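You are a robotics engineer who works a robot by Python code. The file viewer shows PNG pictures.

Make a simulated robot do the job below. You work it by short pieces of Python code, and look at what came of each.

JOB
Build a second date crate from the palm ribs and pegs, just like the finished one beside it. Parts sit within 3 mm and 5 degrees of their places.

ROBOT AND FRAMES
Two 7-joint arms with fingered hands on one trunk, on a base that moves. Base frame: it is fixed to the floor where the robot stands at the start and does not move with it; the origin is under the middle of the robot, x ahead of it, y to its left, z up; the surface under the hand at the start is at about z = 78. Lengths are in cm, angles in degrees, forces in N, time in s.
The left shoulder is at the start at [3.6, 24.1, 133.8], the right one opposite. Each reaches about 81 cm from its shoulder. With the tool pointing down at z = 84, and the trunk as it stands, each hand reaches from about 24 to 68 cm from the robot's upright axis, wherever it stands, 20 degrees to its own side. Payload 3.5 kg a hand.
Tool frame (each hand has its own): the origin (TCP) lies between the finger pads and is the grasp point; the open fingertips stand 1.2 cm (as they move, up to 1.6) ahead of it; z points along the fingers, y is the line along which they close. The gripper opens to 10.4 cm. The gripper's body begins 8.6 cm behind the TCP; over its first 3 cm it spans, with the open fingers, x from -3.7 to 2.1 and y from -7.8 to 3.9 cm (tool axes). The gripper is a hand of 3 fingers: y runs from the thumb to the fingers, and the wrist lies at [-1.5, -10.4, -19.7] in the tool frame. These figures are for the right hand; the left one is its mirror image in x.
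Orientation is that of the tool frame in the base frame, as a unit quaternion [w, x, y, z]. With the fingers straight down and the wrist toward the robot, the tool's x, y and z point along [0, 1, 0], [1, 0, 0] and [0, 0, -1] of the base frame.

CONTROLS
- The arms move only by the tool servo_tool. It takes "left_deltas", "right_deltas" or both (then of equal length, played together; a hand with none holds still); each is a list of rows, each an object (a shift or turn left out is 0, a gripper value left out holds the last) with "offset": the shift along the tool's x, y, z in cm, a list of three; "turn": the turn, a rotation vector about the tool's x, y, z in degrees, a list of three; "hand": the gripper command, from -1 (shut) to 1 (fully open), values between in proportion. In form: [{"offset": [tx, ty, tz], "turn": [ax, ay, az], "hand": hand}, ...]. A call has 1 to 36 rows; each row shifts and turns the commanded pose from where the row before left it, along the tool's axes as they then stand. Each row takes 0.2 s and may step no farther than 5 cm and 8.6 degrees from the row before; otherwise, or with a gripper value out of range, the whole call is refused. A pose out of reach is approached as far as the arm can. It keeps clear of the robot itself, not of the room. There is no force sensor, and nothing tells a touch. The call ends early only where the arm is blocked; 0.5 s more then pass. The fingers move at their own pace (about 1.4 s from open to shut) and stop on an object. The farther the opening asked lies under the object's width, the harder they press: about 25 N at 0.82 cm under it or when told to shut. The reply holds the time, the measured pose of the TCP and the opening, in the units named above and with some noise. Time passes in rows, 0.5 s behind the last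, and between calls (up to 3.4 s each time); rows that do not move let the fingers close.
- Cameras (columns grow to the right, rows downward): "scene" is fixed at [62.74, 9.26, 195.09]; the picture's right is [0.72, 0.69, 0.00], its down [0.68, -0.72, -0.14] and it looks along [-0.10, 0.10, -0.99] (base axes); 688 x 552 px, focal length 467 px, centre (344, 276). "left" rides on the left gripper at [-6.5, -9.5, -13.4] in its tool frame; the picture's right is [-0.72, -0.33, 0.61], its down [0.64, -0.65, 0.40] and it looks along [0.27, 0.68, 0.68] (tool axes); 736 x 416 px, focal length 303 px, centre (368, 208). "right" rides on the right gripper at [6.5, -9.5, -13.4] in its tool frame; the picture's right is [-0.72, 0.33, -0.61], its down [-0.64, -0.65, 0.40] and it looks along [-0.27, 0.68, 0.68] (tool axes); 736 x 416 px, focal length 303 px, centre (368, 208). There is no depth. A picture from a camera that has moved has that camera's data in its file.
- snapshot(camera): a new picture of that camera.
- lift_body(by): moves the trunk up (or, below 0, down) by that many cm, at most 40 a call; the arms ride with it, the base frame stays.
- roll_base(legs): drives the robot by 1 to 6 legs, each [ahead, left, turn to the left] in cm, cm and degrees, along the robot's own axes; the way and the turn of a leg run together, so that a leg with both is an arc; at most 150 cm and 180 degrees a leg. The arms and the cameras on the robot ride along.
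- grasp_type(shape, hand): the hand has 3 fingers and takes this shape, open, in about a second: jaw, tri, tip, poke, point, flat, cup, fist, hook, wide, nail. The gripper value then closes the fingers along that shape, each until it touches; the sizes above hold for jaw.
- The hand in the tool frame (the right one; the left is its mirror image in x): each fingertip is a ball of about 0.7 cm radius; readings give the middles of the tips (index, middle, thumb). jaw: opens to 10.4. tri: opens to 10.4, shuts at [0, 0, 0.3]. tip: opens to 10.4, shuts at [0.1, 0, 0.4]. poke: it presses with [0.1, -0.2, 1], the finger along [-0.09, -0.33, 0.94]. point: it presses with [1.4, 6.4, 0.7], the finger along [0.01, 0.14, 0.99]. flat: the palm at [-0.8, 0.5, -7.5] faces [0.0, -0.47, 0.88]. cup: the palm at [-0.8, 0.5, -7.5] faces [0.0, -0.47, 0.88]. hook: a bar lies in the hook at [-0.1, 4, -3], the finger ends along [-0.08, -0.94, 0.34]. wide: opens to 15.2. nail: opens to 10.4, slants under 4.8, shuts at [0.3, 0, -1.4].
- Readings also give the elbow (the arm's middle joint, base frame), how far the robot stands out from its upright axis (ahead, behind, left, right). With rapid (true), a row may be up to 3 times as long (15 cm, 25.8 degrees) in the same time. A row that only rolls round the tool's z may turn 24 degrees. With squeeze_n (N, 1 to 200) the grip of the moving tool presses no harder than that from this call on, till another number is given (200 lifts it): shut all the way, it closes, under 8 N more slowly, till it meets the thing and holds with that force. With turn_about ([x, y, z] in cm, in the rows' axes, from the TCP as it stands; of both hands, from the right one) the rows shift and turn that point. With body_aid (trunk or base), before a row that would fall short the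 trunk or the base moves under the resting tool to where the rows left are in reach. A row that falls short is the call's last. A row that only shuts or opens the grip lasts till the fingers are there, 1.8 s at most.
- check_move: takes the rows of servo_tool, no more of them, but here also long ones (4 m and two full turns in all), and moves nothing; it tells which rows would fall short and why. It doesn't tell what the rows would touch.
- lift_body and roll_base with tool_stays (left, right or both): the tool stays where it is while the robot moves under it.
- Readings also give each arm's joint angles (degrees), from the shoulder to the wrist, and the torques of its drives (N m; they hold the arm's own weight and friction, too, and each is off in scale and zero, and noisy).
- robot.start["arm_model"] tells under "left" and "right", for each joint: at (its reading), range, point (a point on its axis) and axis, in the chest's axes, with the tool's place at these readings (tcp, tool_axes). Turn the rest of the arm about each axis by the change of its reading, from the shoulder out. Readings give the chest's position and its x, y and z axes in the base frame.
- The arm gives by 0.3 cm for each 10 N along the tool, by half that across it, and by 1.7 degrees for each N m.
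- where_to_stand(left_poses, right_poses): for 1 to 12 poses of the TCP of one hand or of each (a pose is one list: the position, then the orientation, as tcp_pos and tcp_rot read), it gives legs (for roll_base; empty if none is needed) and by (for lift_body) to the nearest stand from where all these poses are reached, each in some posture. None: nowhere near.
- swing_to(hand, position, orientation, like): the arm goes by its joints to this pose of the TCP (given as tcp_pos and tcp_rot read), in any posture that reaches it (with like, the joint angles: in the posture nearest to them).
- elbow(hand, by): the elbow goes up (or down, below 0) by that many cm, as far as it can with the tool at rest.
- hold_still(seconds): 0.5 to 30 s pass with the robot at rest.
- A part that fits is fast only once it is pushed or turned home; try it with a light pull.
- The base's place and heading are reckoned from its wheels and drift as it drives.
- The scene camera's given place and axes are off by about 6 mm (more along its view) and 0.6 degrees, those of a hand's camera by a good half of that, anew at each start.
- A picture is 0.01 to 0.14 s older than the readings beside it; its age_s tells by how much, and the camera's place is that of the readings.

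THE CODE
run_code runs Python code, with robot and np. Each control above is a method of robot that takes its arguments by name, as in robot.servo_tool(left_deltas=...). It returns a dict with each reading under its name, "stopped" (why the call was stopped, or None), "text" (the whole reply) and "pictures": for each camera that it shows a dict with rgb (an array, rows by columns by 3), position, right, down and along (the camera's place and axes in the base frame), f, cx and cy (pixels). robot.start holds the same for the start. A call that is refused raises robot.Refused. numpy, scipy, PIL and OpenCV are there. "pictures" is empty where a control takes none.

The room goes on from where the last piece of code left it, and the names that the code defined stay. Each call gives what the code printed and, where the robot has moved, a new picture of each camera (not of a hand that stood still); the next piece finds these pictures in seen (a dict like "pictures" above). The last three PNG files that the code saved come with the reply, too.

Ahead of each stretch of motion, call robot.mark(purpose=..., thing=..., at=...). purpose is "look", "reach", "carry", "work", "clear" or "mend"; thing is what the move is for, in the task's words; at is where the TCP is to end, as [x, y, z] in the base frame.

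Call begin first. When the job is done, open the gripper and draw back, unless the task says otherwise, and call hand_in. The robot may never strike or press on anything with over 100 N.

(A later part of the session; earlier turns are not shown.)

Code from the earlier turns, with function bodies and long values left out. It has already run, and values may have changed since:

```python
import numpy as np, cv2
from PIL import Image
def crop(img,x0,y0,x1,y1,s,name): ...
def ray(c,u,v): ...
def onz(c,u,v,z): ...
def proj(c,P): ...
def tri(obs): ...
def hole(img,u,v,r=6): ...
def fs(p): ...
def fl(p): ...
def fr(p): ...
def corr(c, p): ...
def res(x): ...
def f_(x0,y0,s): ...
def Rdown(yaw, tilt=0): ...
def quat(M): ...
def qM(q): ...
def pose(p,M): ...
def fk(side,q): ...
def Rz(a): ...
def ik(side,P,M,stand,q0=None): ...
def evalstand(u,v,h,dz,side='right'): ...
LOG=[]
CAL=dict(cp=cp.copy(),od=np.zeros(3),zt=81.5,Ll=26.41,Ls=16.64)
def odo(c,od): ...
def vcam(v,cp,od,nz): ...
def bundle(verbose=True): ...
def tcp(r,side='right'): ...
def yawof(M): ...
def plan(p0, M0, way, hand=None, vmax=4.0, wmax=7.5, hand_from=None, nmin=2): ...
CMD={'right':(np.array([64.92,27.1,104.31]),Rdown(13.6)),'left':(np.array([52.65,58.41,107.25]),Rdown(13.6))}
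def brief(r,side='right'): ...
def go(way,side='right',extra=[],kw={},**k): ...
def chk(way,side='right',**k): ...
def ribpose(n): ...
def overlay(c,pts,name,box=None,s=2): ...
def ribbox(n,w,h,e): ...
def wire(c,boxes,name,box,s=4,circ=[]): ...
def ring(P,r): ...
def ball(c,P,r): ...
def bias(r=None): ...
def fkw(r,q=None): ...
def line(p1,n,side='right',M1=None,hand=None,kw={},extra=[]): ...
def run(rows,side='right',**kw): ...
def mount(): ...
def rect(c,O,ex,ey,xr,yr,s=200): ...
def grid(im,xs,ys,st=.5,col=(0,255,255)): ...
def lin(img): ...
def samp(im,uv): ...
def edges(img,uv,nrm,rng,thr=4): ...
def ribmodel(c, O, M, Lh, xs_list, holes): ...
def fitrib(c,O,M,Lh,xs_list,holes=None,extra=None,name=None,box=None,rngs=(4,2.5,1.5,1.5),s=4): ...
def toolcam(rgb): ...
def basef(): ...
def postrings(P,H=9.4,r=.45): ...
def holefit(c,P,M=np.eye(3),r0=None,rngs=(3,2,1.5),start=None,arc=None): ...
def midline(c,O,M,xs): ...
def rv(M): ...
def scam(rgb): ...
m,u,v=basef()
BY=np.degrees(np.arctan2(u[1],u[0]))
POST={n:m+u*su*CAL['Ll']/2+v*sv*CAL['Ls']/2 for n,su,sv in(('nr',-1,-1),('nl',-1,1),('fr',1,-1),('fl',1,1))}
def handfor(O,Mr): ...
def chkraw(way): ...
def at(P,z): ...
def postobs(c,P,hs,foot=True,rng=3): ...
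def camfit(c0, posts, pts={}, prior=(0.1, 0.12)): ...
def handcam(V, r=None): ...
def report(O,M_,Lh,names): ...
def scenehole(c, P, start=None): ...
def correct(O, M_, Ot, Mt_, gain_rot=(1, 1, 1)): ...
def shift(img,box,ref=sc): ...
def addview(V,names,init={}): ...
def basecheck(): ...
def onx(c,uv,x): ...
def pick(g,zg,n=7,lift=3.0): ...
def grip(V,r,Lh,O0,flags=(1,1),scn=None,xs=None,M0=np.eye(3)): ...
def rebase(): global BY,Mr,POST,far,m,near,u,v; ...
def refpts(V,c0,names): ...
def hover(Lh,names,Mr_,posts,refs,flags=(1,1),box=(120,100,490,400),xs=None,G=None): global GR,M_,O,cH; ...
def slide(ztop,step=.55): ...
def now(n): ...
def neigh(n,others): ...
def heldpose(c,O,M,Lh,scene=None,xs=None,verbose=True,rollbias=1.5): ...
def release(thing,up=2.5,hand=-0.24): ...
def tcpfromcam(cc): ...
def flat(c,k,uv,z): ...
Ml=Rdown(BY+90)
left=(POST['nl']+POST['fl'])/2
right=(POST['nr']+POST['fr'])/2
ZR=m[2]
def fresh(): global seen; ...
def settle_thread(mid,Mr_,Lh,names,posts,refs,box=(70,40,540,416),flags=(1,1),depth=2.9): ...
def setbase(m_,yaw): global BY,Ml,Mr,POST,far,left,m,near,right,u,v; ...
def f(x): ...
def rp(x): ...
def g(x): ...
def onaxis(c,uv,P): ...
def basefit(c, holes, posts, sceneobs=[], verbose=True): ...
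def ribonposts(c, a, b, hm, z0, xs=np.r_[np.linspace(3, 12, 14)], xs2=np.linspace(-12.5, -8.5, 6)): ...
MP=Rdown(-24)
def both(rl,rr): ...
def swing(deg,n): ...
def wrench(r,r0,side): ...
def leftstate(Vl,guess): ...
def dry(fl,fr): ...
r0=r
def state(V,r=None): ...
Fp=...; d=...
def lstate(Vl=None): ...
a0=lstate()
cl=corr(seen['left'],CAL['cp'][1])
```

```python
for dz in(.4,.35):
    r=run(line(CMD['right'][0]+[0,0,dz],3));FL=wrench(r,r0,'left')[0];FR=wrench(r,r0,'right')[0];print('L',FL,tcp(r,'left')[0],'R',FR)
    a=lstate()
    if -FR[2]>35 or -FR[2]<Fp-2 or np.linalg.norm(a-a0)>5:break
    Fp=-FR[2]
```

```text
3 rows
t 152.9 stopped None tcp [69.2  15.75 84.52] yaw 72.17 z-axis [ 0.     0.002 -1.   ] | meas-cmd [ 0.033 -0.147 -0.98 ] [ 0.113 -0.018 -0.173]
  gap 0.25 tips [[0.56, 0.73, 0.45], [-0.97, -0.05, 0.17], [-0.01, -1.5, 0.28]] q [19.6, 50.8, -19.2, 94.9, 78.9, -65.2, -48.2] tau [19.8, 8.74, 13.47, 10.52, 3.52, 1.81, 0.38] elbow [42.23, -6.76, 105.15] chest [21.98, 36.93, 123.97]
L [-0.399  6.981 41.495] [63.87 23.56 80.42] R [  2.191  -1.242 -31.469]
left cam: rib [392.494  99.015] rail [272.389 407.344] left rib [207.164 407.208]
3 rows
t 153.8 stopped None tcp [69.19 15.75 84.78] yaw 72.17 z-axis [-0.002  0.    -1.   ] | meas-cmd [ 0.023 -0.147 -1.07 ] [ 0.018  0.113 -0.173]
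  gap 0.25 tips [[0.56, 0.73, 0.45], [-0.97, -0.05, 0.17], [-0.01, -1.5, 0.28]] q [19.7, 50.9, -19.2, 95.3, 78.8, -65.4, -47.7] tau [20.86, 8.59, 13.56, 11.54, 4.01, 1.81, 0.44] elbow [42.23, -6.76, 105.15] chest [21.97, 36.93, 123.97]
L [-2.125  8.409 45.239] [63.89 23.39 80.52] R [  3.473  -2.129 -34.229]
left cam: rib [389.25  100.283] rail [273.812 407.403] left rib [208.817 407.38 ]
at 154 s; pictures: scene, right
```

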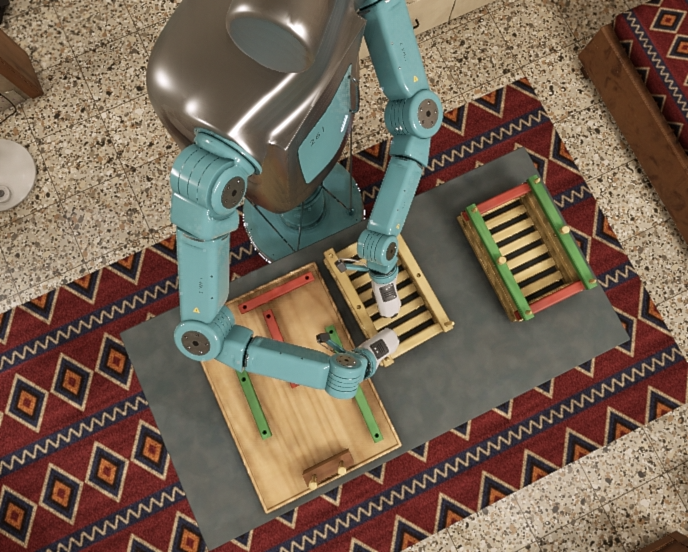

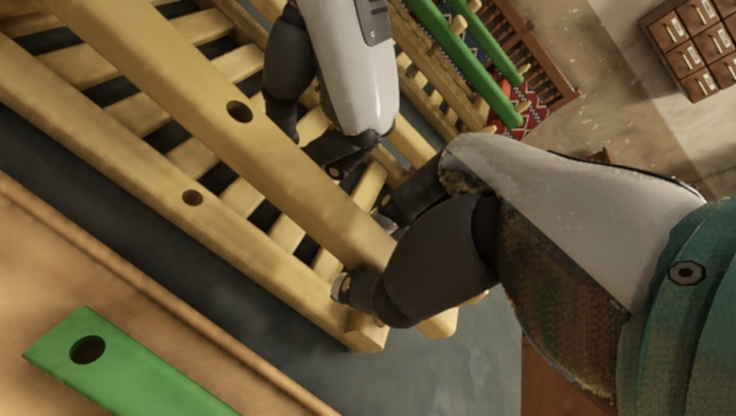

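```python
for dl,dr in((.55,.12),(.5,.25)):
    r=both(line(CMD['left'][0]-[0,0,dl],3,'left'),[{}]+line(CMD['right'][0]+[0,0,dr],2));FL=wrench(r,r0,'left')[0];FR=wrench(r,r0,'right')[0];print('L',FL,'R',FR)
    a=lstate()
    if r['stopped'] or FL[2]>66 or -FR[2]<Fp-4 or np.linalg.norm(a-a0)>10:break
    Fp=-FR[2]
```

```text
3 rows
t 154.8 stopped stopped in row 3 (left hand): the arm was blocked; the commanded pose is now the measured one tcp [69.35 15.71 84.69] yaw 71.81 z-axis [ 0.003  0.004 -1.   ] | meas-cmd [ 0.183 -0.187 -1.28 ] [ 0.209 -0.148 -0.53 ]
  gap 0.33 tips [[0.56, 0.73, 0.45], [-1.02, -0.12, 0.03], [0.05, -1.25, 0.24]] q [19.6, 51.0, -19.1, 95.4, 78.8, -65.1, -47.6] tau [10.39, 7.55, 6.3, 4.47, 0.91, 0.43, 0.08] elbow [42.23, -6.76, 105.15] chest [22.04, 36.75, 124.01]
t 154.8 stopped stopped in row 3 (left hand): the arm was blocked; the commanded pose is now the measured one tcp [64.05 23.27 80.94] yaw -24.59 z-axis [ 0.013 -0.013 -1.   ] | meas-cmd [ 0.493 -0.625  3.14 ] [-0.741 -0.754 -0.592]
  gap 0.0 tips [[-0.61, -0.33, 0.22], [1.13, 0.32, 0.35], [0.16, 0.36, -0.01]] q [55.7, -19.1, -89.5, 58.1, 20.6, -55.6, 53.0] tau [6.12, -4.38, 2.84, 1.93, -0.19, 0.12, 0.07] elbow [41.75, 53.3, 105.83] chest [22.04, 36.75, 124.01]
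time_s: 154.8
left_tcp_pos: [64.05, 23.27, 80.94]
left_tcp_rot: [0.009, 0.841, 0.54, 0.002]
left_finger_gap: 0.0
left_shape: jaw
left_fingertips: [[-0.61, -0.33, 0.22], [1.13, 0.32, 0.35], [0.16, 0.36, -0.01]]
left_joint angles: [55.7, -19.1, -89.5, 58.1, 20.6, -55.6, 53.0]
left_joint torques: [6.12, -4.38, 2.84, 1.93, -0.19, 0.12, 0.07]
left_elbow: [41.75, 53.3, 105.83]
right_tcp_pos: [69.35, 15.71, 84.69]
right_tcp_rot: [0.001, 0.158, 0.987, 0.002]
right_finger_gap: 0.33
right_shape: jaw
right_fingertips: [[0.56, 0.73, 0.45], [-1.02, -0.12, 0.03], [0.05, -1.25, 0.24]]
right_joint angles: [19.6, 51.0, -19.1, 95.4, 78.8, -65.1, -47.6]
right_joint torques: [10.39, 7.55, 6.3, 4.47, 0.91, 0.43, 0.08]
right_elbow: [42.23, -6.76, 105.15]
left joints allow a turn about the tool's z of: [40.0, 0.0]
right joints allow a turn about the tool's z of: [130.0, -150.0]
trunk travel left (down, up): [-33.4, 42.0]
robot x, y, heading: [18.71, 36.06, 13.4]
stands out: [48.8, 24.0, 30.8, 54.2]
chest position: [22.04, 36.75, 124.01]
chest axes: [[0.9671, 0.2332, -0.1021], [-0.2344, 0.9721, 0.0], [0.0992, 0.0239, 0.9948]]
stopped in row 3 (left hand): the arm was blocked; the commanded pose is now the measured one
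L [-0.364  1.003  6.945] R [ 0.48   0.135 -4.975]
left cam: rib [386.833 104.287] rail [276.598 408.706] left rib [211.828 409.044]
at 155 s; pictures: scene
```

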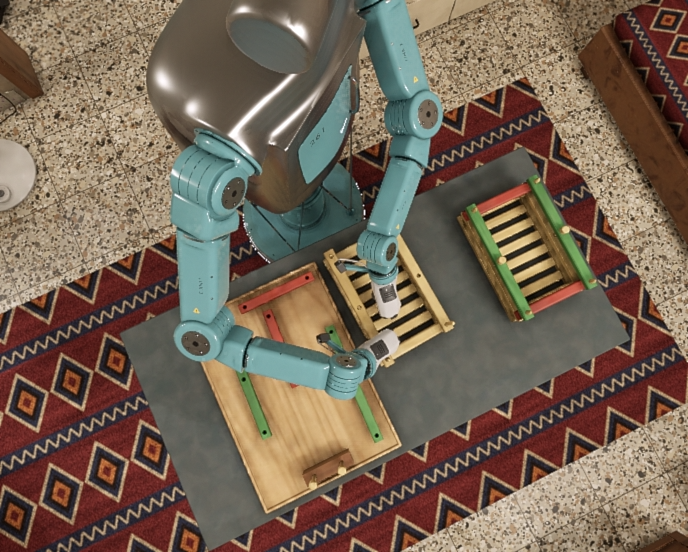

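```python
CMD['right']=tcp(LOG[-1]);CMD['left']=tcp(LOG[-1],'left')
fresh();Vl=robot.snapshot(camera='left')['pictures']['left']
Image.fromarray(np.vstack([seen['right']['rgb'],Vl['rgb']])).resize((1104,1248),Image.BICUBIC).save('a.png')
c0=handcam(seen['right']);hb=holefit(c0,right,start=hole(seen['right']['rgb'],192,197,14))[0];print((onz(c0,*hb,ZR)-right)@np.c_[u,v])
cs=scam(seen['scene']['rgb']);h=scenehole(cs,at(left,83.95));print((onz(cs,*h,83.95)-left)@np.c_[u,v])
crop(seen['scene']['rgb'],305,205,470,380,6,'b.png')
```

```text
[ 0.394 -0.271]
[ 0.469 -0.383]
at 155 s; pictures: a.png, b.png
```

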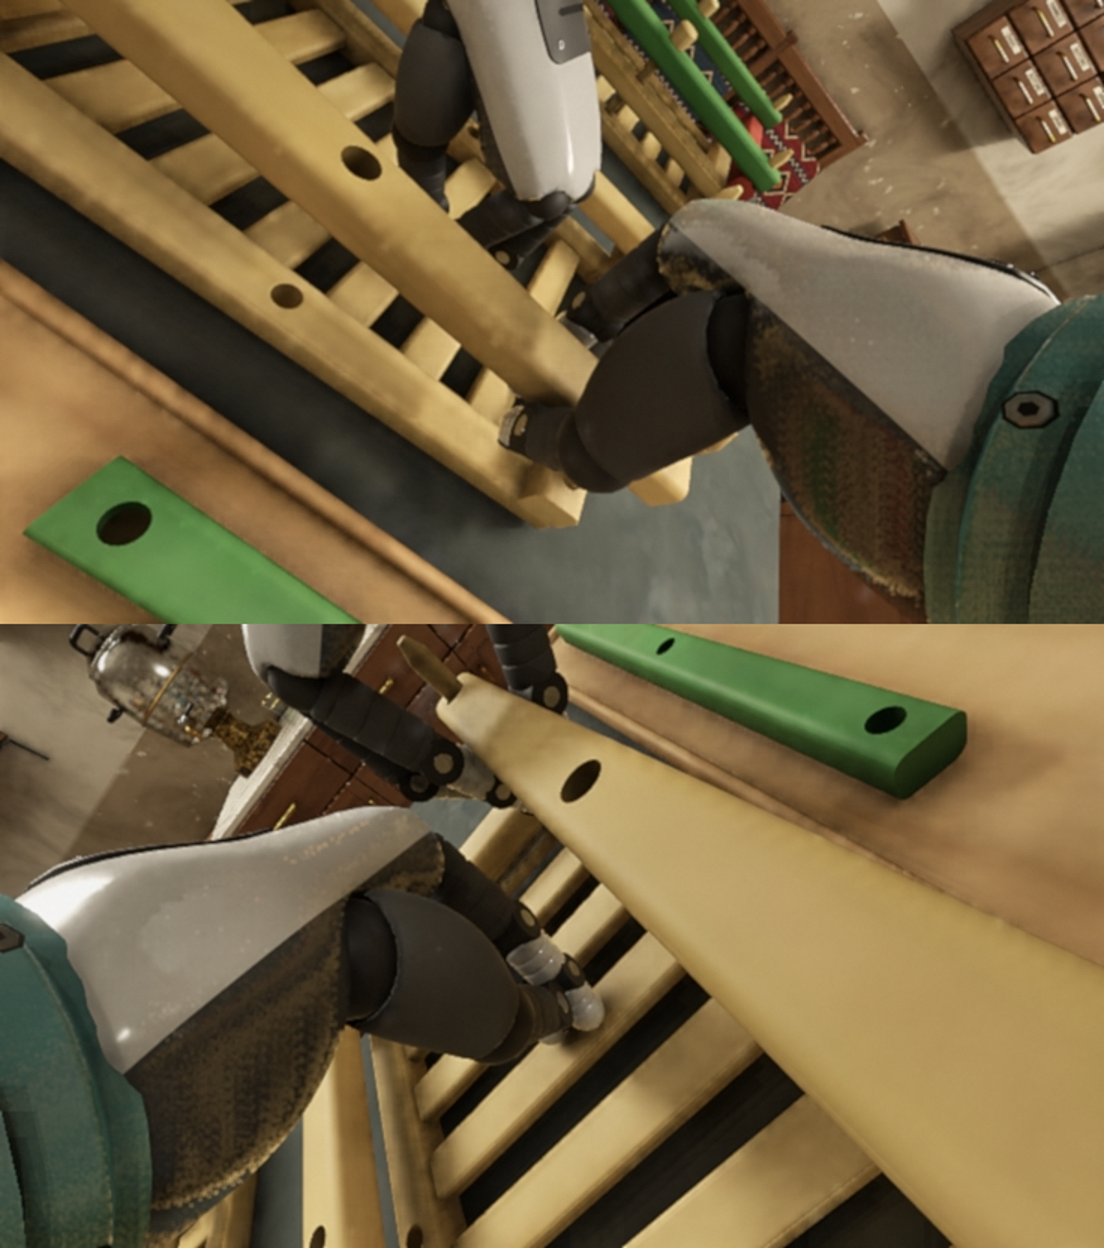

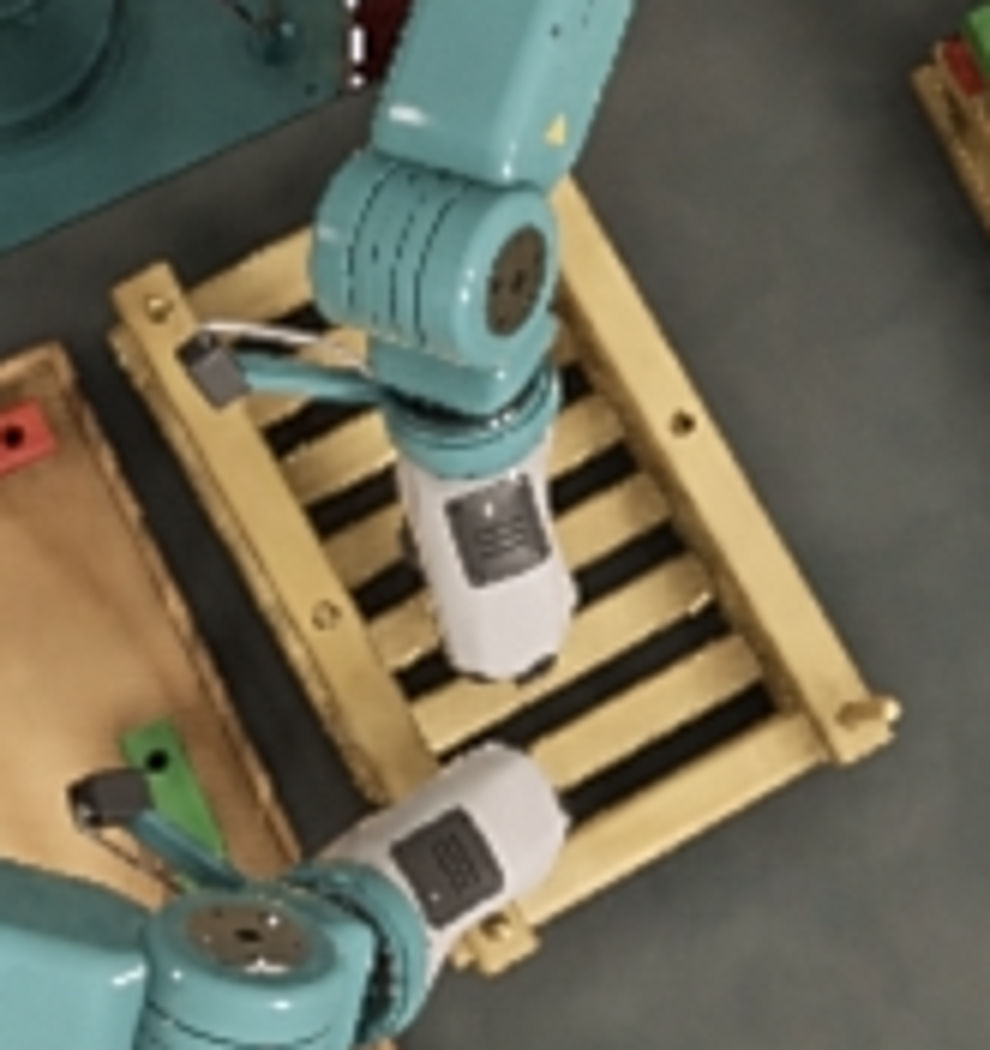

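```python
setbase(m+u*.45-v*.35,BY)
PQ=m+u*1.8-v*3.1
hk=CMD['right'][0].copy()
r=both(line(at(PQ,80.95),3,'left',M1=MP)+line(at(PQ,78.2)-u*.15+v*.25,7,'left'),line(at(hk,84.2),2,M1=Ml))
FL=wrench(r,r0,'left')[0];FR=wrench(r,r0,'right')[0];print('L',FL,'R',FR);a0=lstate()
if not r['stopped']:
    r=both(line(CMD['left'][0]-u*.15+v*.2,5,'left'),line(at(hk,85.85)+u*.3-v*.3,5));FL=wrench(r,r0,'left')[0];FR=wrench(r,r0,'right')[0];print('L',FL@np.c_[u,v],FL[2],'R',FR@np.c_[u,v],FR[2]);a=lstate()
```

```text
10 rows
t 157.4 stopped stopped in row 10 (left hand): the arm was blocked; the commanded pose is now the measured one tcp [69.38 15.66 83.89] yaw 72.06 z-axis [-0.004 -0.001 -1.   ] | meas-cmd [ 0.03 -0.05 -0.31] [-0.078  0.244 -0.286]
  gap 0.38 tips [[0.54, 0.51, 0.52], [-0.98, -0.17, -0.02], [0.03, -1.03, 0.1]] q [19.7, 50.4, -19.6, 93.9, 78.8, -65.0, -48.8] tau [9.35, 8.39, 6.38, 3.99, 0.81, 0.53, -0.04] elbow [42.33, -6.4, 104.83] chest [22.02, 36.8, 123.99]
t 157.4 stopped stopped in row 10 (left hand): the arm was blocked; the commanded pose is now the measured one tcp [63.75 22.58 80.53] yaw -24.4 z-axis [ 0.023 -0.006 -1.   ] | meas-cmd [ 0.167 -0.572  2.33 ] [-0.365 -1.33  -0.399]
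  gap 0.0 tips [[-0.66, -0.36, 0.09], [1.13, 0.32, 0.35], [0.16, 0.36, -0.01]] q [56.4, -20.9, -91.7, 55.8, 21.0, -54.8, 55.1] tau [5.82, -4.69, 2.47, 1.7, 0.17, -0.05, 0.08] elbow [41.86, 52.54, 106.48] chest [22.02, 36.8, 123.99]
time_s: 157.4
left_tcp_pos: [63.75, 22.58, 80.53]
left_tcp_rot: [0.009, 0.841, 0.542, 0.008]
left_finger_gap: 0.0
left_shape: jaw
left_fingertips: [[-0.66, -0.36, 0.09], [1.13, 0.32, 0.35], [0.16, 0.36, -0.01]]
left_joint angles: [56.4, -20.9, -91.7, 55.8, 21.0, -54.8, 55.1]
left_joint torques: [5.82, -4.69, 2.47, 1.7, 0.17, -0.05, 0.08]
left_elbow: [41.86, 52.54, 106.48]
right_tcp_pos: [69.38, 15.66, 83.89]
right_tcp_rot: [-0.002, 0.156, 0.988, -0.001]
right_finger_gap: 0.38
right_shape: jaw
right_fingertips: [[0.54, 0.51, 0.52], [-0.98, -0.17, -0.02], [0.03, -1.03, 0.1]]
right_joint angles: [19.7, 50.4, -19.6, 93.9, 78.8, -65.0, -48.8]
right_joint torques: [9.35, 8.39, 6.38, 3.99, 0.81, 0.53, -0.04]
right_elbow: [42.33, -6.4, 104.83]
left joints allow a turn about the tool's z of: [40.0, 0.0]
right joints allow a turn about the tool's z of: [130.0, -140.0]
trunk travel left (down, up): [-33.4, 42.0]
robot x, y, heading: [18.71, 36.06, 13.4]
stands out: [48.8, 24.0, 30.9, 53.9]
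chest position: [22.02, 36.8, 123.99]
chest axes: [[0.9671, 0.2331, -0.1021], [-0.2343, 0.9722, -0.0004], [0.0992, 0.0243, 0.9948]]
stopped in row 10 (left hand): the arm was blocked; the commanded pose is now the measured one
L [1.281 0.499 7.504] R [-0.308  0.494 -3.969]
left cam: rib [380.606 117.421] rail [269.116 412.54 ] left rib [203.586 413.183]
at 157 s; pictures: scene, right, left
```

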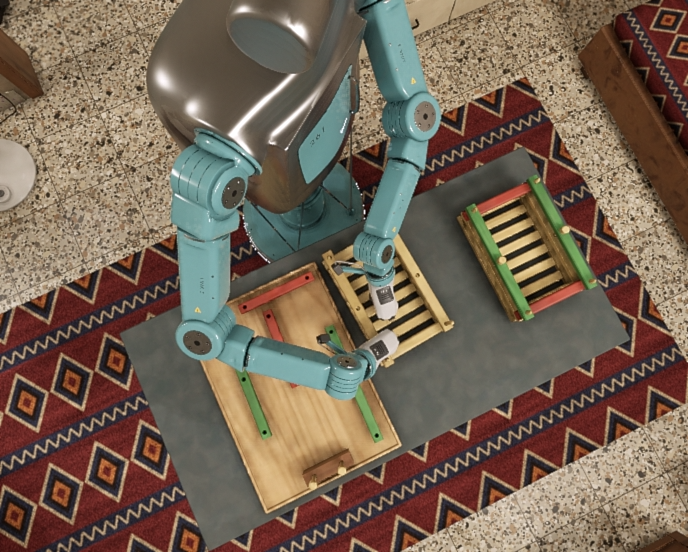

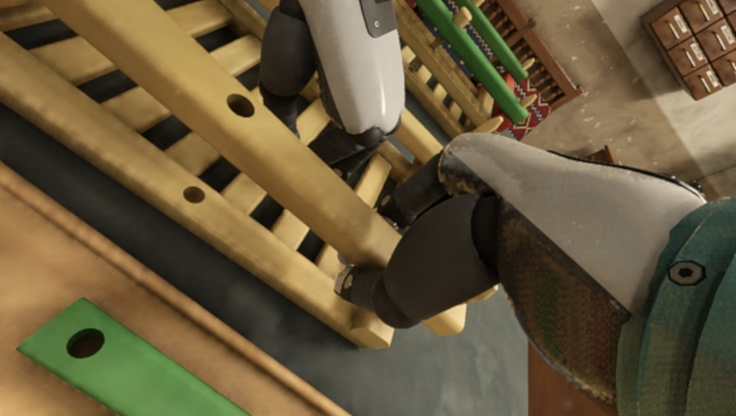

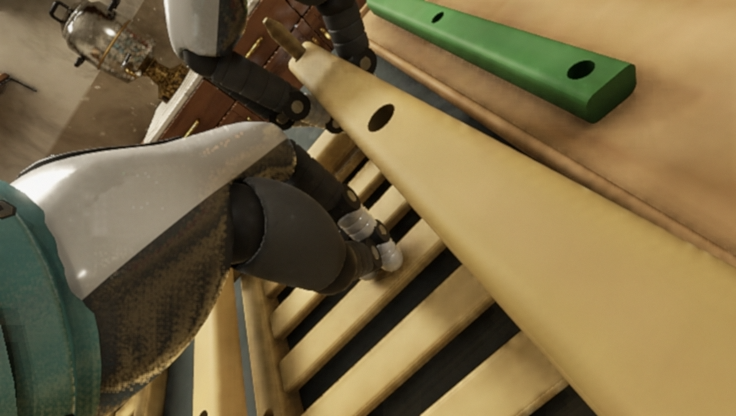

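```python
CMD['right']=tcp(LOG[-1]);CMD['left']=tcp(LOG[-1],'left');pl=CMD['left'][0].copy()
def rep(r):
    FL=wrench(r,r0,'left')[0];FR=wrench(r,r0,'right')[0];print('   FORCE L',FL@np.c_[u,v],round(FL[2],1),'R',FR@np.c_[u,v],round(FR[2],1));return FL,FR
r=run(line(at(pl,78.55)-u*.15+v*.2,6,'left',M1=MP),'left');rep(r)
lstate.a=(381,117);a0=lstate();Fp=0
if not r['stopped']:
    for dz,n,h in((1.7,5,.15),(.6,3,.1),(.6,3,.1),(.5,3,0)):
        r=run(line(CMD['right'][0]+[0,0,dz]+u*h,n));FL,FR=rep(r);print('   left tcp',tcp(r,'left')[0]);a=lstate()
        if r['stopped'] or FL[2]>62 or -FR[2]<Fp-4 or -FR[2]>50:break
        Fp=-FR[2]
```

```text
6 rows
t 159.0 stopped None tcp [64.02 22.67 80.42] yaw -24.24 z-axis [ 0.015 -0.005 -1.   ] | meas-cmd [ 0.352 -0.146  1.87 ] [-0.265 -0.855 -0.24 ]
  gap 0.0 tips [[-0.66, -0.36, 0.09], [1.04, 0.2, 0.07], [0.16, 0.36, -0.01]] q [57.5, -22.2, -93.6, 52.7, 23.5, -52.9, 55.6] tau [-4.64, 1.97, -5.89, -3.88, 3.36, -1.24, -0.01] elbow [41.73, 51.86, 107.23] chest [21.78, 37.1, 124.04]
   FORCE L [0.319 7.315] 44.5 R [ 2.993 -0.52 ] -7.9
left cam: rib [381.102 118.009] rail [267.873 397.978] left rib [218.792 404.896]
5 rows
t 160.3 stopped None tcp [69.07 15.32 84.15] yaw 71.94 z-axis [-0.01  -0.011 -1.   ] | meas-cmd [-0.453 -0.294 -1.44 ] [-0.53   0.315 -0.112]
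  gap 0.35 tips [[0.64, 0.54, 0.33], [-1.03, -0.22, -0.01], [-0.04, -1.25, 0.23]] q [19.6, 50.8, -19.5, 94.1, 78.8, -65.5, -48.4] tau [19.94, 9.17, 14.07, 11.92, 4.21, 1.54, 0.5] elbow [42.22, -6.38, 105.36] chest [22.12, 36.86, 124.07]
   FORCE L [-6.342  5.155] 48.2 R [ 4.933 -0.119] -36.2
   left tcp [63.89 22.37 80.46]
left cam: rib [381.682 119.71 ] rail [267.571 396.419] left rib [219.395 404.894]
3 rows
t 161.2 stopped stopped in row 3 (left hand): the arm was blocked; the commanded pose is now the measured one tcp [69.11 15.3  84.1 ] yaw 71.7 z-axis [-0.009 -0.009 -1.   ] | meas-cmd [-0.508 -0.284 -2.09 ] [-0.418  0.298 -0.357]
  gap 0.38 tips [[0.64, 0.54, 0.33], [-1.03, -0.22, -0.01], [0.01, -1.06, 0.04]] q [19.4, 50.9, -19.5, 94.4, 78.7, -65.2, -48.1] tau [10.31, 8.23, 6.34, 5.24, 1.05, 0.41, 0.07] elbow [42.03, -6.51, 105.23] chest [22.11, 36.85, 124.14]
time_s: 161.2
left_tcp_pos: [64.01, 22.19, 80.6]
left_tcp_rot: [0.007, 0.84, 0.542, 0.003]
left_finger_gap: 0.0
left_shape: jaw
left_fingertips: [[-0.66, -0.36, 0.09], [1.07, 0.33, 0.29], [0.16, 0.36, -0.01]]
left_joint angles: [57.6, -22.3, -93.2, 53.4, 23.4, -53.5, 55.4]
left_joint torques: [5.89, -4.67, 2.98, 2.5, 0.0, 0.28, 0.1]
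left_elbow: [41.96, 51.78, 107.04]
right_tcp_pos: [69.11, 15.3, 84.1]
right_tcp_rot: [-0.004, 0.159, 0.987, -0.005]
right_finger_gap: 0.38
right_shape: jaw
right_fingertips: [[0.64, 0.54, 0.33], [-1.03, -0.22, -0.01], [0.01, -1.06, 0.04]]
right_joint angles: [19.4, 50.9, -19.5, 94.4, 78.7, -65.2, -48.1]
right_joint torques: [10.31, 8.23, 6.34, 5.24, 1.05, 0.41, 0.07]
right_elbow: [42.03, -6.51, 105.23]
right joints allow a turn about the tool's z of: [70.0, -140.0]
trunk travel left (down, up): [-33.5, 41.9]
robot x, y, heading: [18.71, 36.07, 13.4]
stands out: [48.6, 24.0, 30.9, 54.1]
chest position: [22.11, 36.85, 124.14]
chest axes: [[0.9671, 0.2333, -0.1011], [-0.2345, 0.9721, 0.0], [0.0983, 0.0237, 0.9949]]
stopped in row 3 (left hand): the arm was blocked; the commanded pose is now the measured one
   FORCE L [-0.12   1.631] 6.8 R [0.893 0.468] -6.3
   left tcp [64.01 22.19 80.6 ]
left cam: rib [381.484 125.85 ] rail [271.986 405.103] left rib [220.002 405.351]
at 161 s; pictures: scene, right, left
```

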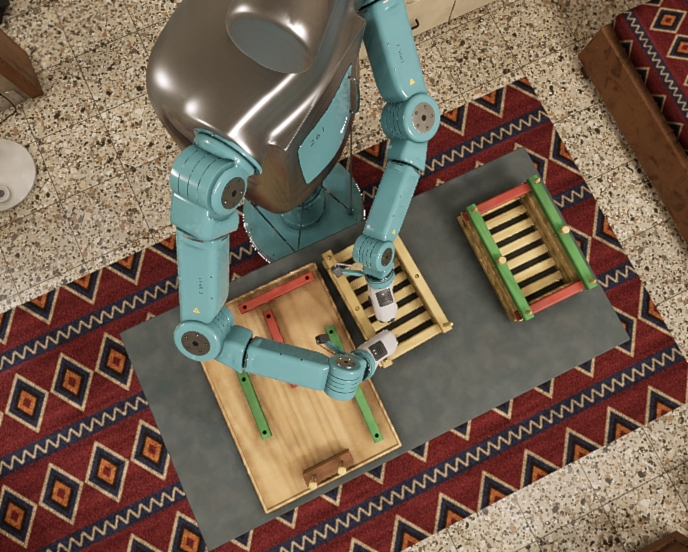

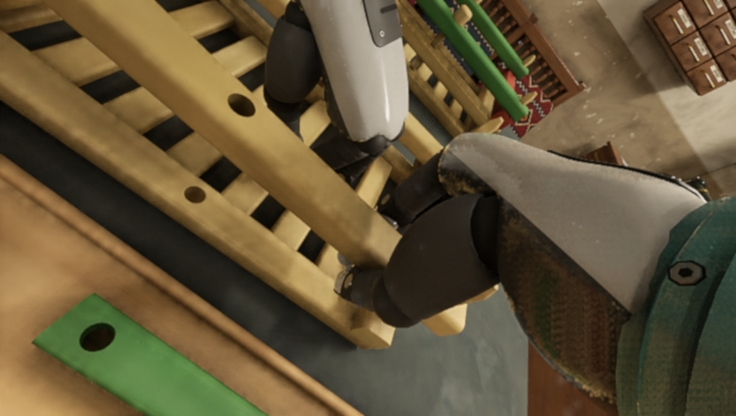

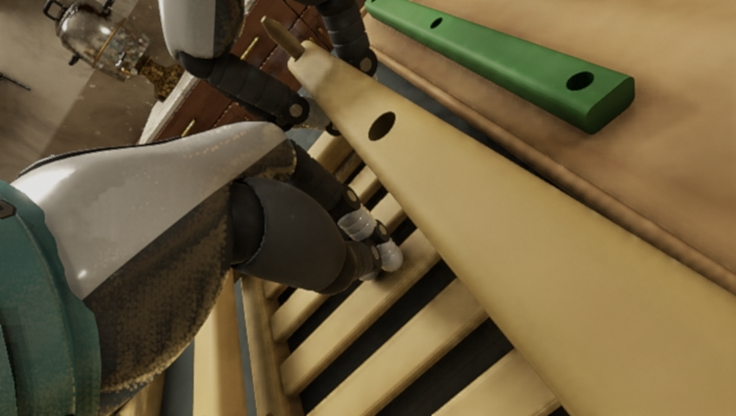

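```python
import inspect
CMD['right']=tcp(LOG[-1]); CMD['left']=tcp(LOG[-1],'left')
print(CMD)
r=LOG[-1]
print([k for k in r.keys()])
print(r['text'])
fresh()
from PIL import Image
for k in ['scene','left','right']:
    Image.fromarray(seen[k]['rgb']).resize((seen[k]['rgb'].shape[1]*2,seen[k]['rgb'].shape[0]*2),Image.LANCZOS).save(f'/tmp/{k}.png')
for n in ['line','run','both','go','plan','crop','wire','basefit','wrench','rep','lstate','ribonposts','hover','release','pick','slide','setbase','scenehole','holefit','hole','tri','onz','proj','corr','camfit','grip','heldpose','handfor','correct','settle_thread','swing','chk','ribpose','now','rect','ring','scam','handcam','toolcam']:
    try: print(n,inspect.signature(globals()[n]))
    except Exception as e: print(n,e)
```

```text
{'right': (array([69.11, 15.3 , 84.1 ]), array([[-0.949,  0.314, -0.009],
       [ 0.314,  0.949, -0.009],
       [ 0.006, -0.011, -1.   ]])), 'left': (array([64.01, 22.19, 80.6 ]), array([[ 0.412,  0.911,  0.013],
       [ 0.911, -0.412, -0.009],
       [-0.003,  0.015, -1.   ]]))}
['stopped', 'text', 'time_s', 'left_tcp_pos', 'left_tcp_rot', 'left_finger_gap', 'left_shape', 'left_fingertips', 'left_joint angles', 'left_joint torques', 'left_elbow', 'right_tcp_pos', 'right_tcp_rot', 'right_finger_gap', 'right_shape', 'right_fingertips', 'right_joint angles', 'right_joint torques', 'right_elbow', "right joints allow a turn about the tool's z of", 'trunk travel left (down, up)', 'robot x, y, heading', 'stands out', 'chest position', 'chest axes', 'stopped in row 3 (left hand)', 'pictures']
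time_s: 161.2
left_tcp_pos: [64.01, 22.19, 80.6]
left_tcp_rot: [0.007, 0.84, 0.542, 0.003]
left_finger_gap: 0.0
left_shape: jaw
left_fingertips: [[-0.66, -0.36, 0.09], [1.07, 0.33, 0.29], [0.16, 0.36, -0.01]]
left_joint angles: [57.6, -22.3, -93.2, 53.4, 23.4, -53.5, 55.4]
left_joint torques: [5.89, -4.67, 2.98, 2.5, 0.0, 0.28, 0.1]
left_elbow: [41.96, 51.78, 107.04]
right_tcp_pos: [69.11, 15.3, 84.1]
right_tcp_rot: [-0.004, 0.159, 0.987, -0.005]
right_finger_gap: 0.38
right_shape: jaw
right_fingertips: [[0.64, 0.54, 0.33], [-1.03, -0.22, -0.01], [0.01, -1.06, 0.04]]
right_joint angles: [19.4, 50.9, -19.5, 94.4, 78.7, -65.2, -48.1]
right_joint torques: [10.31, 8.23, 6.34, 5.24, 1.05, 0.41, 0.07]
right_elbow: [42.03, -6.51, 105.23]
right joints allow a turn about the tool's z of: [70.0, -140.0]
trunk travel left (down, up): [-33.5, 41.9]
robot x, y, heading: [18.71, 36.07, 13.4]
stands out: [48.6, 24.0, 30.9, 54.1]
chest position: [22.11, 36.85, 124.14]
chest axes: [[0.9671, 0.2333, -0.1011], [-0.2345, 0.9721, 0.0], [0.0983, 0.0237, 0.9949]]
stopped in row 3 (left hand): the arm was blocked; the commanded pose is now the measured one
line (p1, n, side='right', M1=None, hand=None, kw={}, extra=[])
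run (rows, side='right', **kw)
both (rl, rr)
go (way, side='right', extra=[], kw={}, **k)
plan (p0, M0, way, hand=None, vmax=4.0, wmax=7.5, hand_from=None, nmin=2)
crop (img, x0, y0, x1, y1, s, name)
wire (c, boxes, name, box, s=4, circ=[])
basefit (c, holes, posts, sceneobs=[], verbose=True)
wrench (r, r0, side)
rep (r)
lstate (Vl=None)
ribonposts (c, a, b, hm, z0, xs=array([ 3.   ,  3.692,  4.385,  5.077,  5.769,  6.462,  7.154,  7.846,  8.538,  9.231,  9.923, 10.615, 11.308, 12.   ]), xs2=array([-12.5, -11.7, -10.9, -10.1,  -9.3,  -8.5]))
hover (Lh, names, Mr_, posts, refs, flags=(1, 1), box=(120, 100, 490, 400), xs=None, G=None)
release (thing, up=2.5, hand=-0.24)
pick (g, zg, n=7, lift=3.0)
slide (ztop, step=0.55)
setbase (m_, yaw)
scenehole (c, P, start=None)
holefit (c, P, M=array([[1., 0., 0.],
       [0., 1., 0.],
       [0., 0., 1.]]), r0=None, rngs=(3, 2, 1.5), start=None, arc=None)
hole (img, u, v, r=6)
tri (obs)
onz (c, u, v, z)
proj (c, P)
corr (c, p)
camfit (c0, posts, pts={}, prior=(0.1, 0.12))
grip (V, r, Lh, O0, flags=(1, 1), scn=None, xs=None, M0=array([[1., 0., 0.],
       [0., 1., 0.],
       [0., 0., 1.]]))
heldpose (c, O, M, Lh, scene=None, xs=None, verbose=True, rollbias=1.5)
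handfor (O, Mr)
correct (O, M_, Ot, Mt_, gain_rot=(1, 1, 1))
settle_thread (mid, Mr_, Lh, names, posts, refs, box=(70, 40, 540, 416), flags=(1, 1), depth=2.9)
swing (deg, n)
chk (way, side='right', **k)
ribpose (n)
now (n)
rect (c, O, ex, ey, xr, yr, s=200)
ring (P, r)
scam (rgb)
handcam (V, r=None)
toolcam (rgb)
at 161 s; pictures: scene.png, left.png, right.png
```

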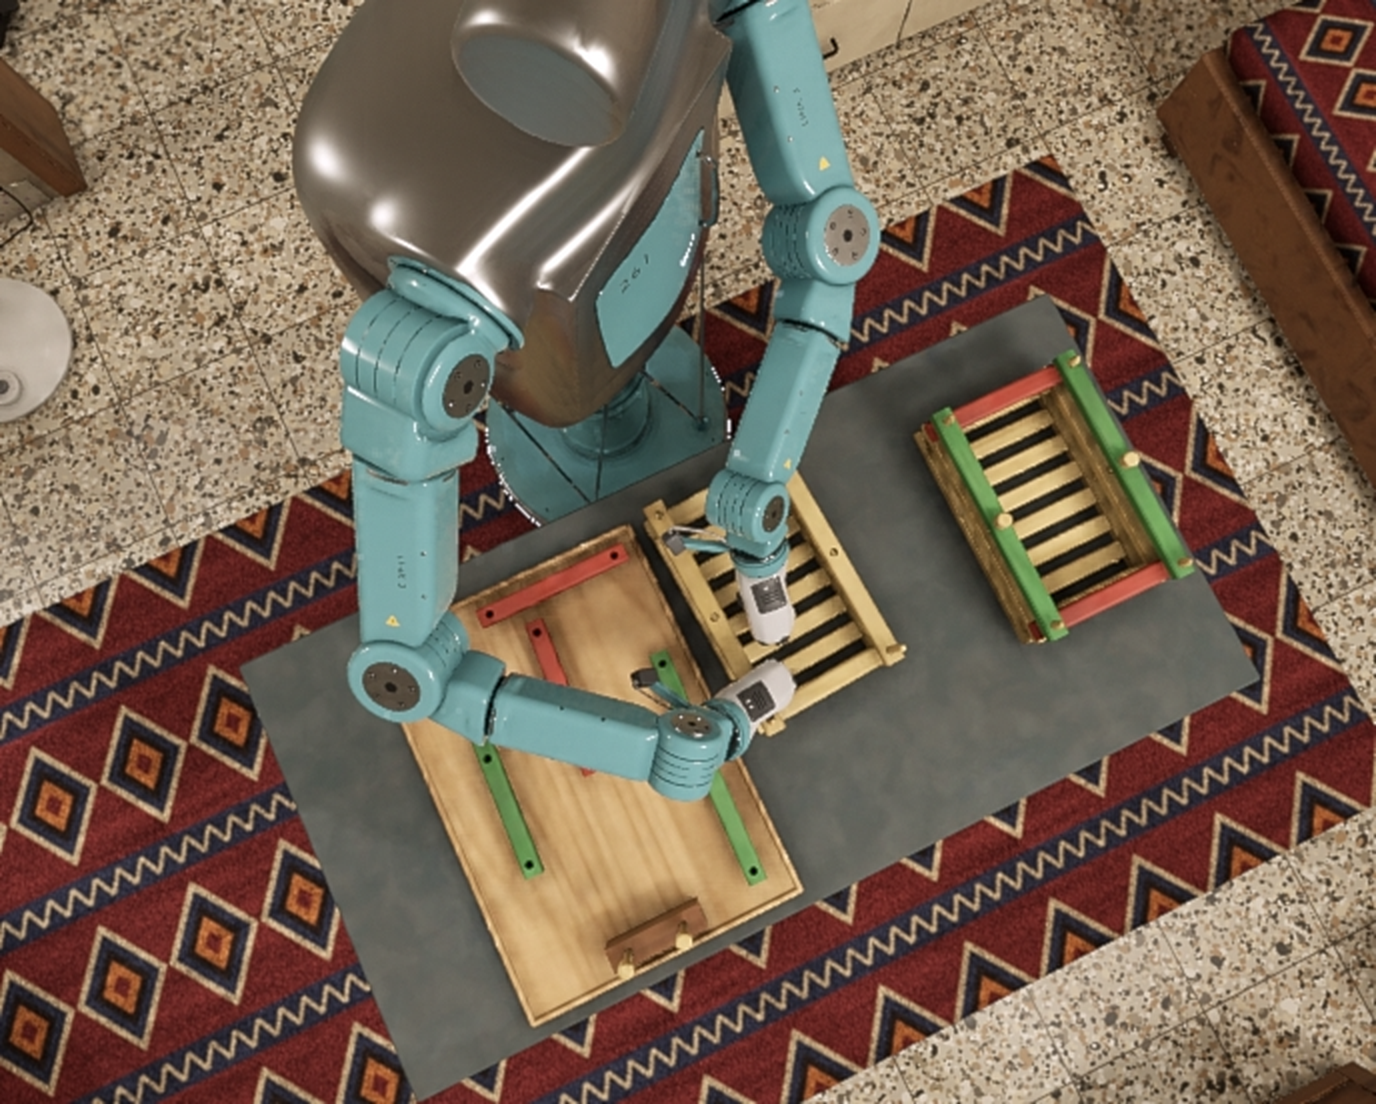

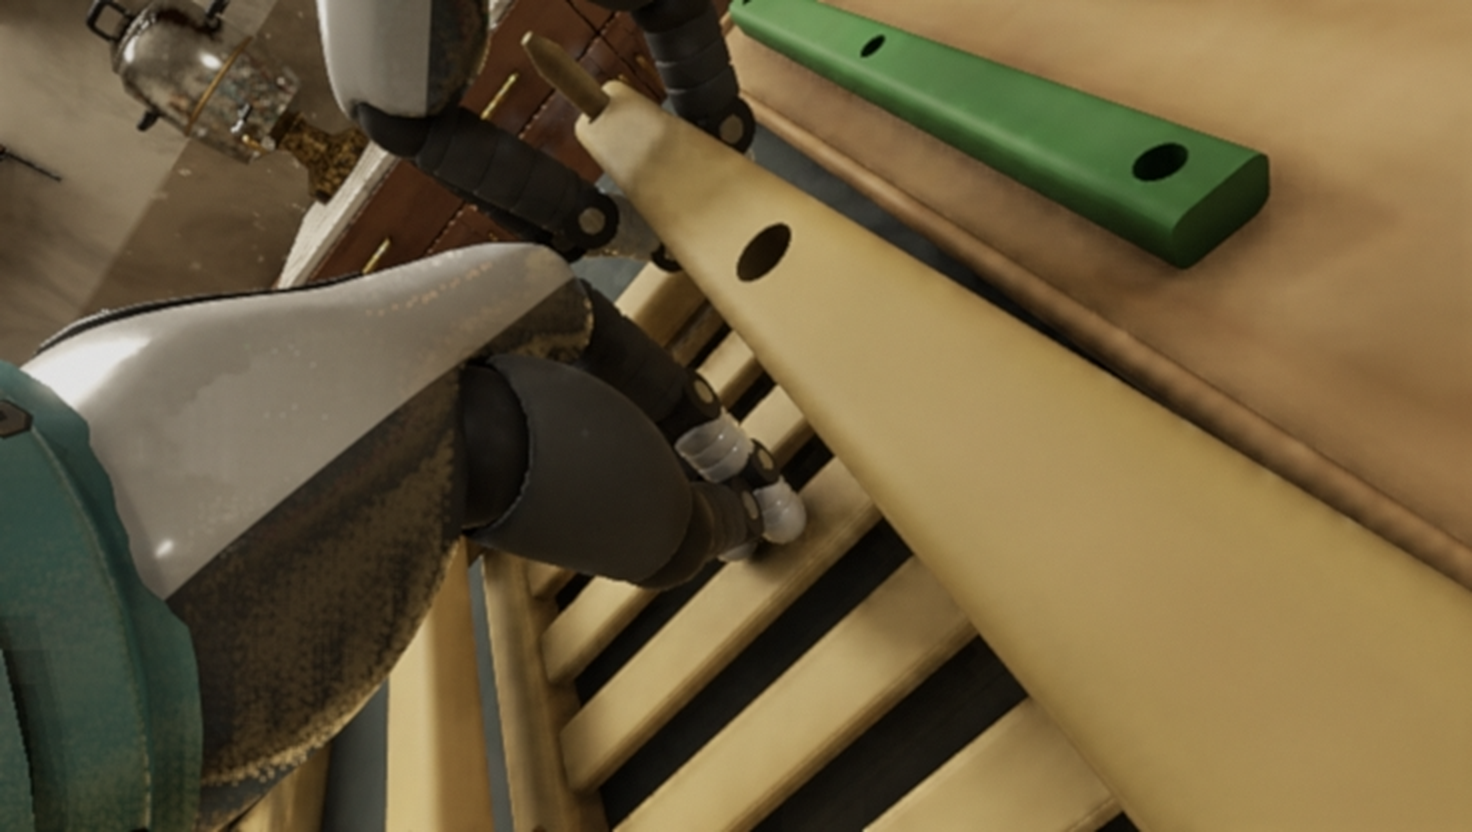

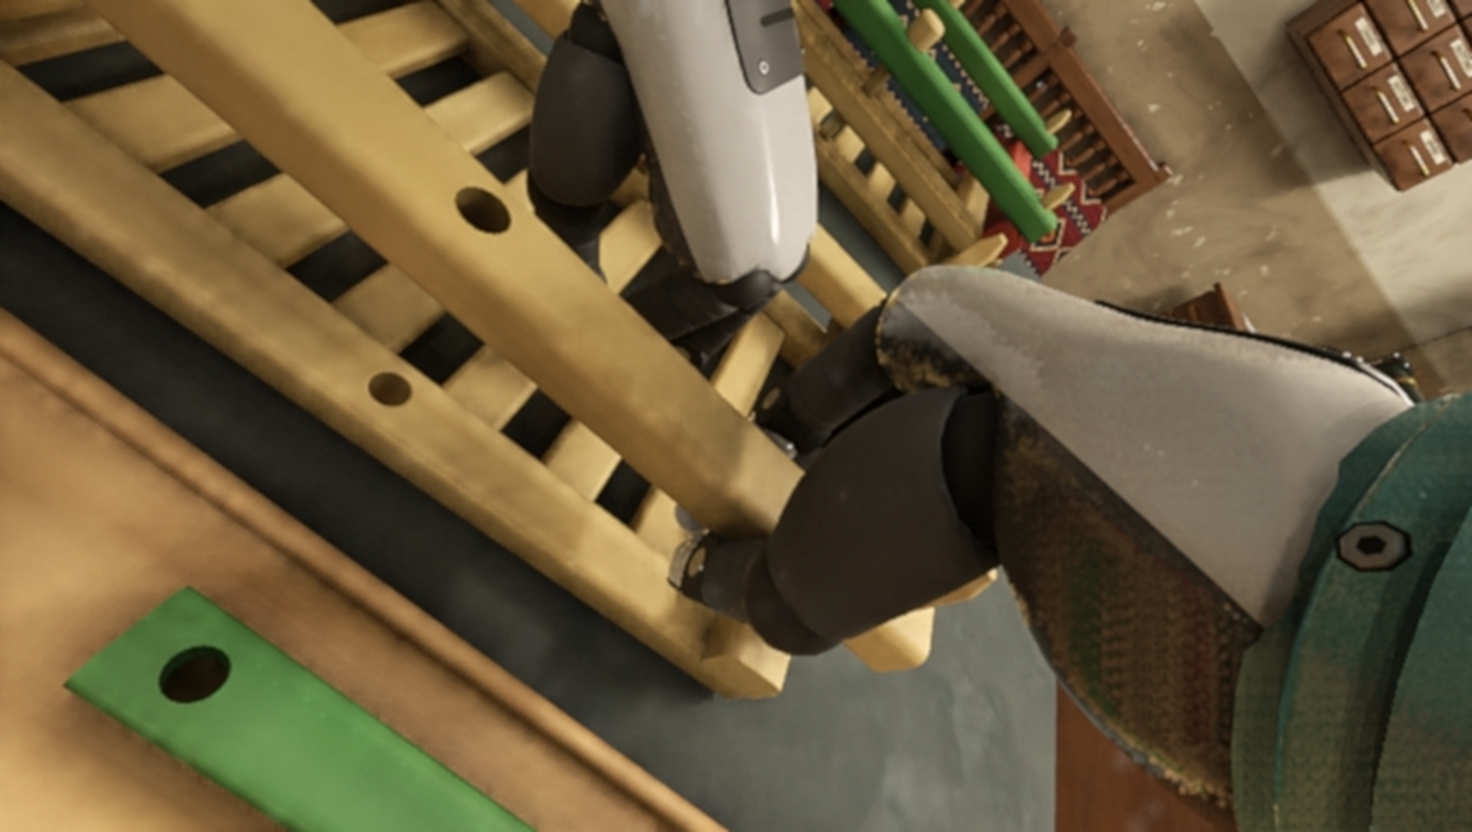

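```python
for i,r_ in enumerate(LOG):
    if r_['time_s']>95:
        print(i,r_['time_s'],'R',r_['right_tcp_pos'],r_['right_finger_gap'],r_['right_joint torques'],'| L',r_['left_tcp_pos'],r_['left_joint torques'][:4],r_['stopped'])
try: print(lstate())
except Exception as e: print('err',e)
print(m,u,v,BY,POST)
```

```text
38 97.6 R [59.75, 18.45, 83.25] 0.37 [6.17, 6.32, 4.03, 4.62, 0.42, 0.45, 0.09] | L [52.74, 58.41, 107.23] [5.35, -1.43, 0.43, 3.72] None
39 99.6 R [59.79, 18.45, 83.27] 4.88 [5.27, 6.48, 3.9, 3.89, 0.44, 0.26, 0.12] | L [52.74, 58.41, 107.22] [5.4, -1.58, 0.4, 3.92] None
40 103.1 R [50.21, 21.57, 90.97] 0.04 [3.06, 5.7, 3.23, 4.59, 0.25, 0.35, 0.09] | L [52.74, 58.41, 107.22] [5.38, -1.26, 0.55, 3.67] None
41 104.9 R [50.34, 21.71, 89.77] 0.0 [-2.02, 7.04, 0.01, -2.01, -1.3, -1.24, -0.26] | L [52.73, 58.6, 107.24] [5.43, -1.23, 0.53, 3.98] None
42 107.6 R [60.13, 18.72, 90.53] 4.21 [6.32, 6.99, 4.46, 3.55, 0.49, 0.32, 0.01] | L [52.71, 58.56, 107.26] [5.43, -1.63, 0.45, 3.78] None
43 109.3 R [59.97, 18.7, 87.57] 4.21 [5.49, 6.31, 4.47, 3.76, 0.43, 0.39, 0.05] | L [52.71, 58.56, 107.26] [5.37, -1.37, 0.32, 3.67] None
44 111.4 R [59.98, 18.69, 87.53] 2.05 [6.17, 6.83, 4.47, 4.52, 0.44, 0.35, 0.1] | L [52.73, 58.56, 107.25] [5.56, -1.5, 0.6, 3.87] None
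45 112.8 R [59.92, 18.75, 88.16] 2.0 [7.15, 6.6, 5.14, 4.75, 0.46, 0.49, 0.15] | L [52.73, 58.56, 107.25] [5.43, -1.51, 0.37, 3.82] None
46 114.7 R [60.01, 18.78, 87.68] 4.12 [5.67, 6.66, 4.27, 3.96, 0.39, 0.34, 0.12] | L [52.72, 58.56, 107.25] [5.47, -1.69, 0.66, 3.7] None
47 118.8 R [69.43, 15.73, 87.13] 4.13 [9.16, 6.29, 4.06, 3.72, 0.55, 0.15, 0.1] | L [60.99, 27.87, 84.16] [7.69, -4.71, 4.23, 4.07] None
48 124.3 R [69.46, 15.6, 86.69] 4.13 [9.37, 6.43, 4.01, 3.79, 0.51, 0.13, 0.11] | L [60.63, 27.42, 80.51] [3.04, -1.38, 0.37, -0.76] None
49 126.3 R [69.39, 15.62, 86.85] 1.94 [9.39, 7.8, 4.48, 3.45, 0.32, 0.24, 0.08] | L [60.59, 27.42, 80.42] [3.2, -1.25, 0.46, -0.7] None
50 127.8 R [69.41, 15.67, 87.0] 1.84 [15.3, 8.81, 8.35, 6.02, 1.44, 0.76, 0.12] | L [60.7, 27.24, 80.57] [3.39, -0.49, -0.05, -0.78] None
51 129.1 R [69.46, 15.73, 87.27] 1.83 [15.68, 9.93, 9.05, 6.95, 1.36, 1.11, 0.24] | L [60.72, 27.25, 80.7] [2.08, -0.01, -0.93, -1.6] None
52 131.3 R [69.47, 15.56, 86.79] 1.9 [6.9, 6.22, 3.14, 3.71, 0.5, -0.33, 0.14] | L [60.73, 27.79, 81.06] [7.94, -5.37, 3.96, 2.55] None
53 133.4 R [69.45, 15.55, 86.79] 1.9 [7.79, 7.39, 4.83, 3.2, 0.45, 0.5, 0.04] | L [60.61, 27.89, 81.01] [8.21, -4.04, 5.53, 2.85] None
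54 137.3 R [69.49, 15.54, 86.77] 1.95 [6.62, 6.92, 3.7, 3.86, 1.03, -0.39, 0.09] | L [60.55, 26.67, 80.38] [3.14, -2.0, -0.2, 0.55] None
55 138.3 R [69.48, 15.54, 86.77] 1.95 [6.51, 6.51, 3.46, 4.22, 1.23, -0.64, 0.2] | L [60.75, 26.64, 80.44] [0.03, -0.36, -3.2, -2.24] None
56 140.1 R [69.43, 15.4, 87.1] 1.82 [12.27, 8.49, 8.08, 6.89, 2.45, 0.24, 0.33] | L [60.74, 26.59, 80.43] [-2.5, 1.11, -5.9, -5.29] None
57 141.2 R [69.24, 15.53, 87.39] 1.76 [12.5, 8.74, 8.95, 6.95, 2.4, 0.58, 0.33] | L [60.62, 26.58, 80.33] [-2.27, 1.21, -5.8, -5.03] None
58 143.5 R [69.56, 15.51, 87.43] 3.75 [8.35, 7.18, 5.13, 3.33, 0.53, 0.26, 0.06] | L [60.62, 26.58, 80.33] [-2.64, 1.31, -6.11, -4.43] None
59 146.6 R [69.29, 16.03, 84.27] 3.75 [7.77, 7.77, 5.08, 3.38, 0.51, 0.3, 0.07] | L [63.64, 23.88, 80.82] [8.13, -5.17, 4.72, 3.41] None
60 149.0 R [69.05, 16.08, 84.35] 3.75 [7.61, 7.88, 4.97, 3.46, 0.44, 0.3, 0.11] | L [63.75, 23.67, 80.32] [-3.14, 0.38, -4.52, -4.05] None
61 150.9 R [69.05, 16.05, 84.25] 0.56 [8.22, 7.48, 5.95, 4.19, 0.79, 0.39, 0.01] | L [63.75, 23.66, 80.32] [-2.38, 0.33, -4.41, -3.56] None
62 152.1 R [69.03, 15.82, 84.43] 0.3 [17.2, 8.02, 11.05, 8.54, 2.76, 1.43, 0.2] | L [63.88, 23.66, 80.35] [-2.93, 0.89, -4.69, -4.68] None
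63 152.9 R [69.2, 15.75, 84.52] 0.25 [19.8, 8.74, 13.47, 10.52, 3.52, 1.81, 0.38] | L [63.87, 23.56, 80.42] [-3.15, 1.47, -5.11, -4.97] None
64 153.8 R [69.19, 15.75, 84.78] 0.25 [20.86, 8.59, 13.56, 11.54, 4.01, 1.81, 0.44] | L [63.89, 23.39, 80.52] [-3.68, 2.45, -5.88, -5.47] None
65 154.8 R [69.35, 15.71, 84.69] 0.33 [10.39, 7.55, 6.3, 4.47, 0.91, 0.43, 0.08] | L [64.05, 23.27, 80.94] [6.12, -4.38, 2.84, 1.93] stopped in row 3 (left hand): the arm was blocked; the commanded pose is now the measured one
66 157.4 R [69.38, 15.66, 83.89] 0.38 [9.35, 8.39, 6.38, 3.99, 0.81, 0.53, -0.04] | L [63.75, 22.58, 80.53] [5.82, -4.69, 2.47, 1.7] stopped in row 10 (left hand): the arm was blocked; the commanded pose is now the measured one
67 159.0 R [69.37, 15.68, 83.89] 0.41 [10.58, 7.19, 6.17, 6.11, 1.6, 0.27, 0.19] | L [64.02, 22.67, 80.42] [-4.64, 1.97, -5.89, -3.88] None
68 160.3 R [69.07, 15.32, 84.15] 0.35 [19.94, 9.17, 14.07, 11.92, 4.21, 1.54, 0.5] | L [63.89, 22.37, 80.46] [-3.8, 3.44, -5.79, -6.47] None
69 161.2 R [69.11, 15.3, 84.1] 0.38 [10.31, 8.23, 6.34, 5.24, 1.05, 0.41, 0.07] | L [64.01, 22.19, 80.6] [5.89, -4.67, 2.98, 2.5] stopped in row 3 (left hand): the arm was blocked; the commanded pose is now the measured one
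left cam: rib [381.486 125.853] rail [271.914 405.106] left rib [219.059 405.334]
[381.486 125.853]
[62.875 26.369 80.004] [ 0.953 -0.303 -0.   ] [0.303 0.953 0.   ] -17.659350529321554 {'nr': array([47.433, 22.365, 80.004]), 'nl': array([52.59 , 38.563, 80.004]), 'fr': array([73.16 , 14.174, 80.004]), 'fl': array([78.318, 30.373, 80.004])}
at 161 s; pictures: none, as the robot has not moved
```

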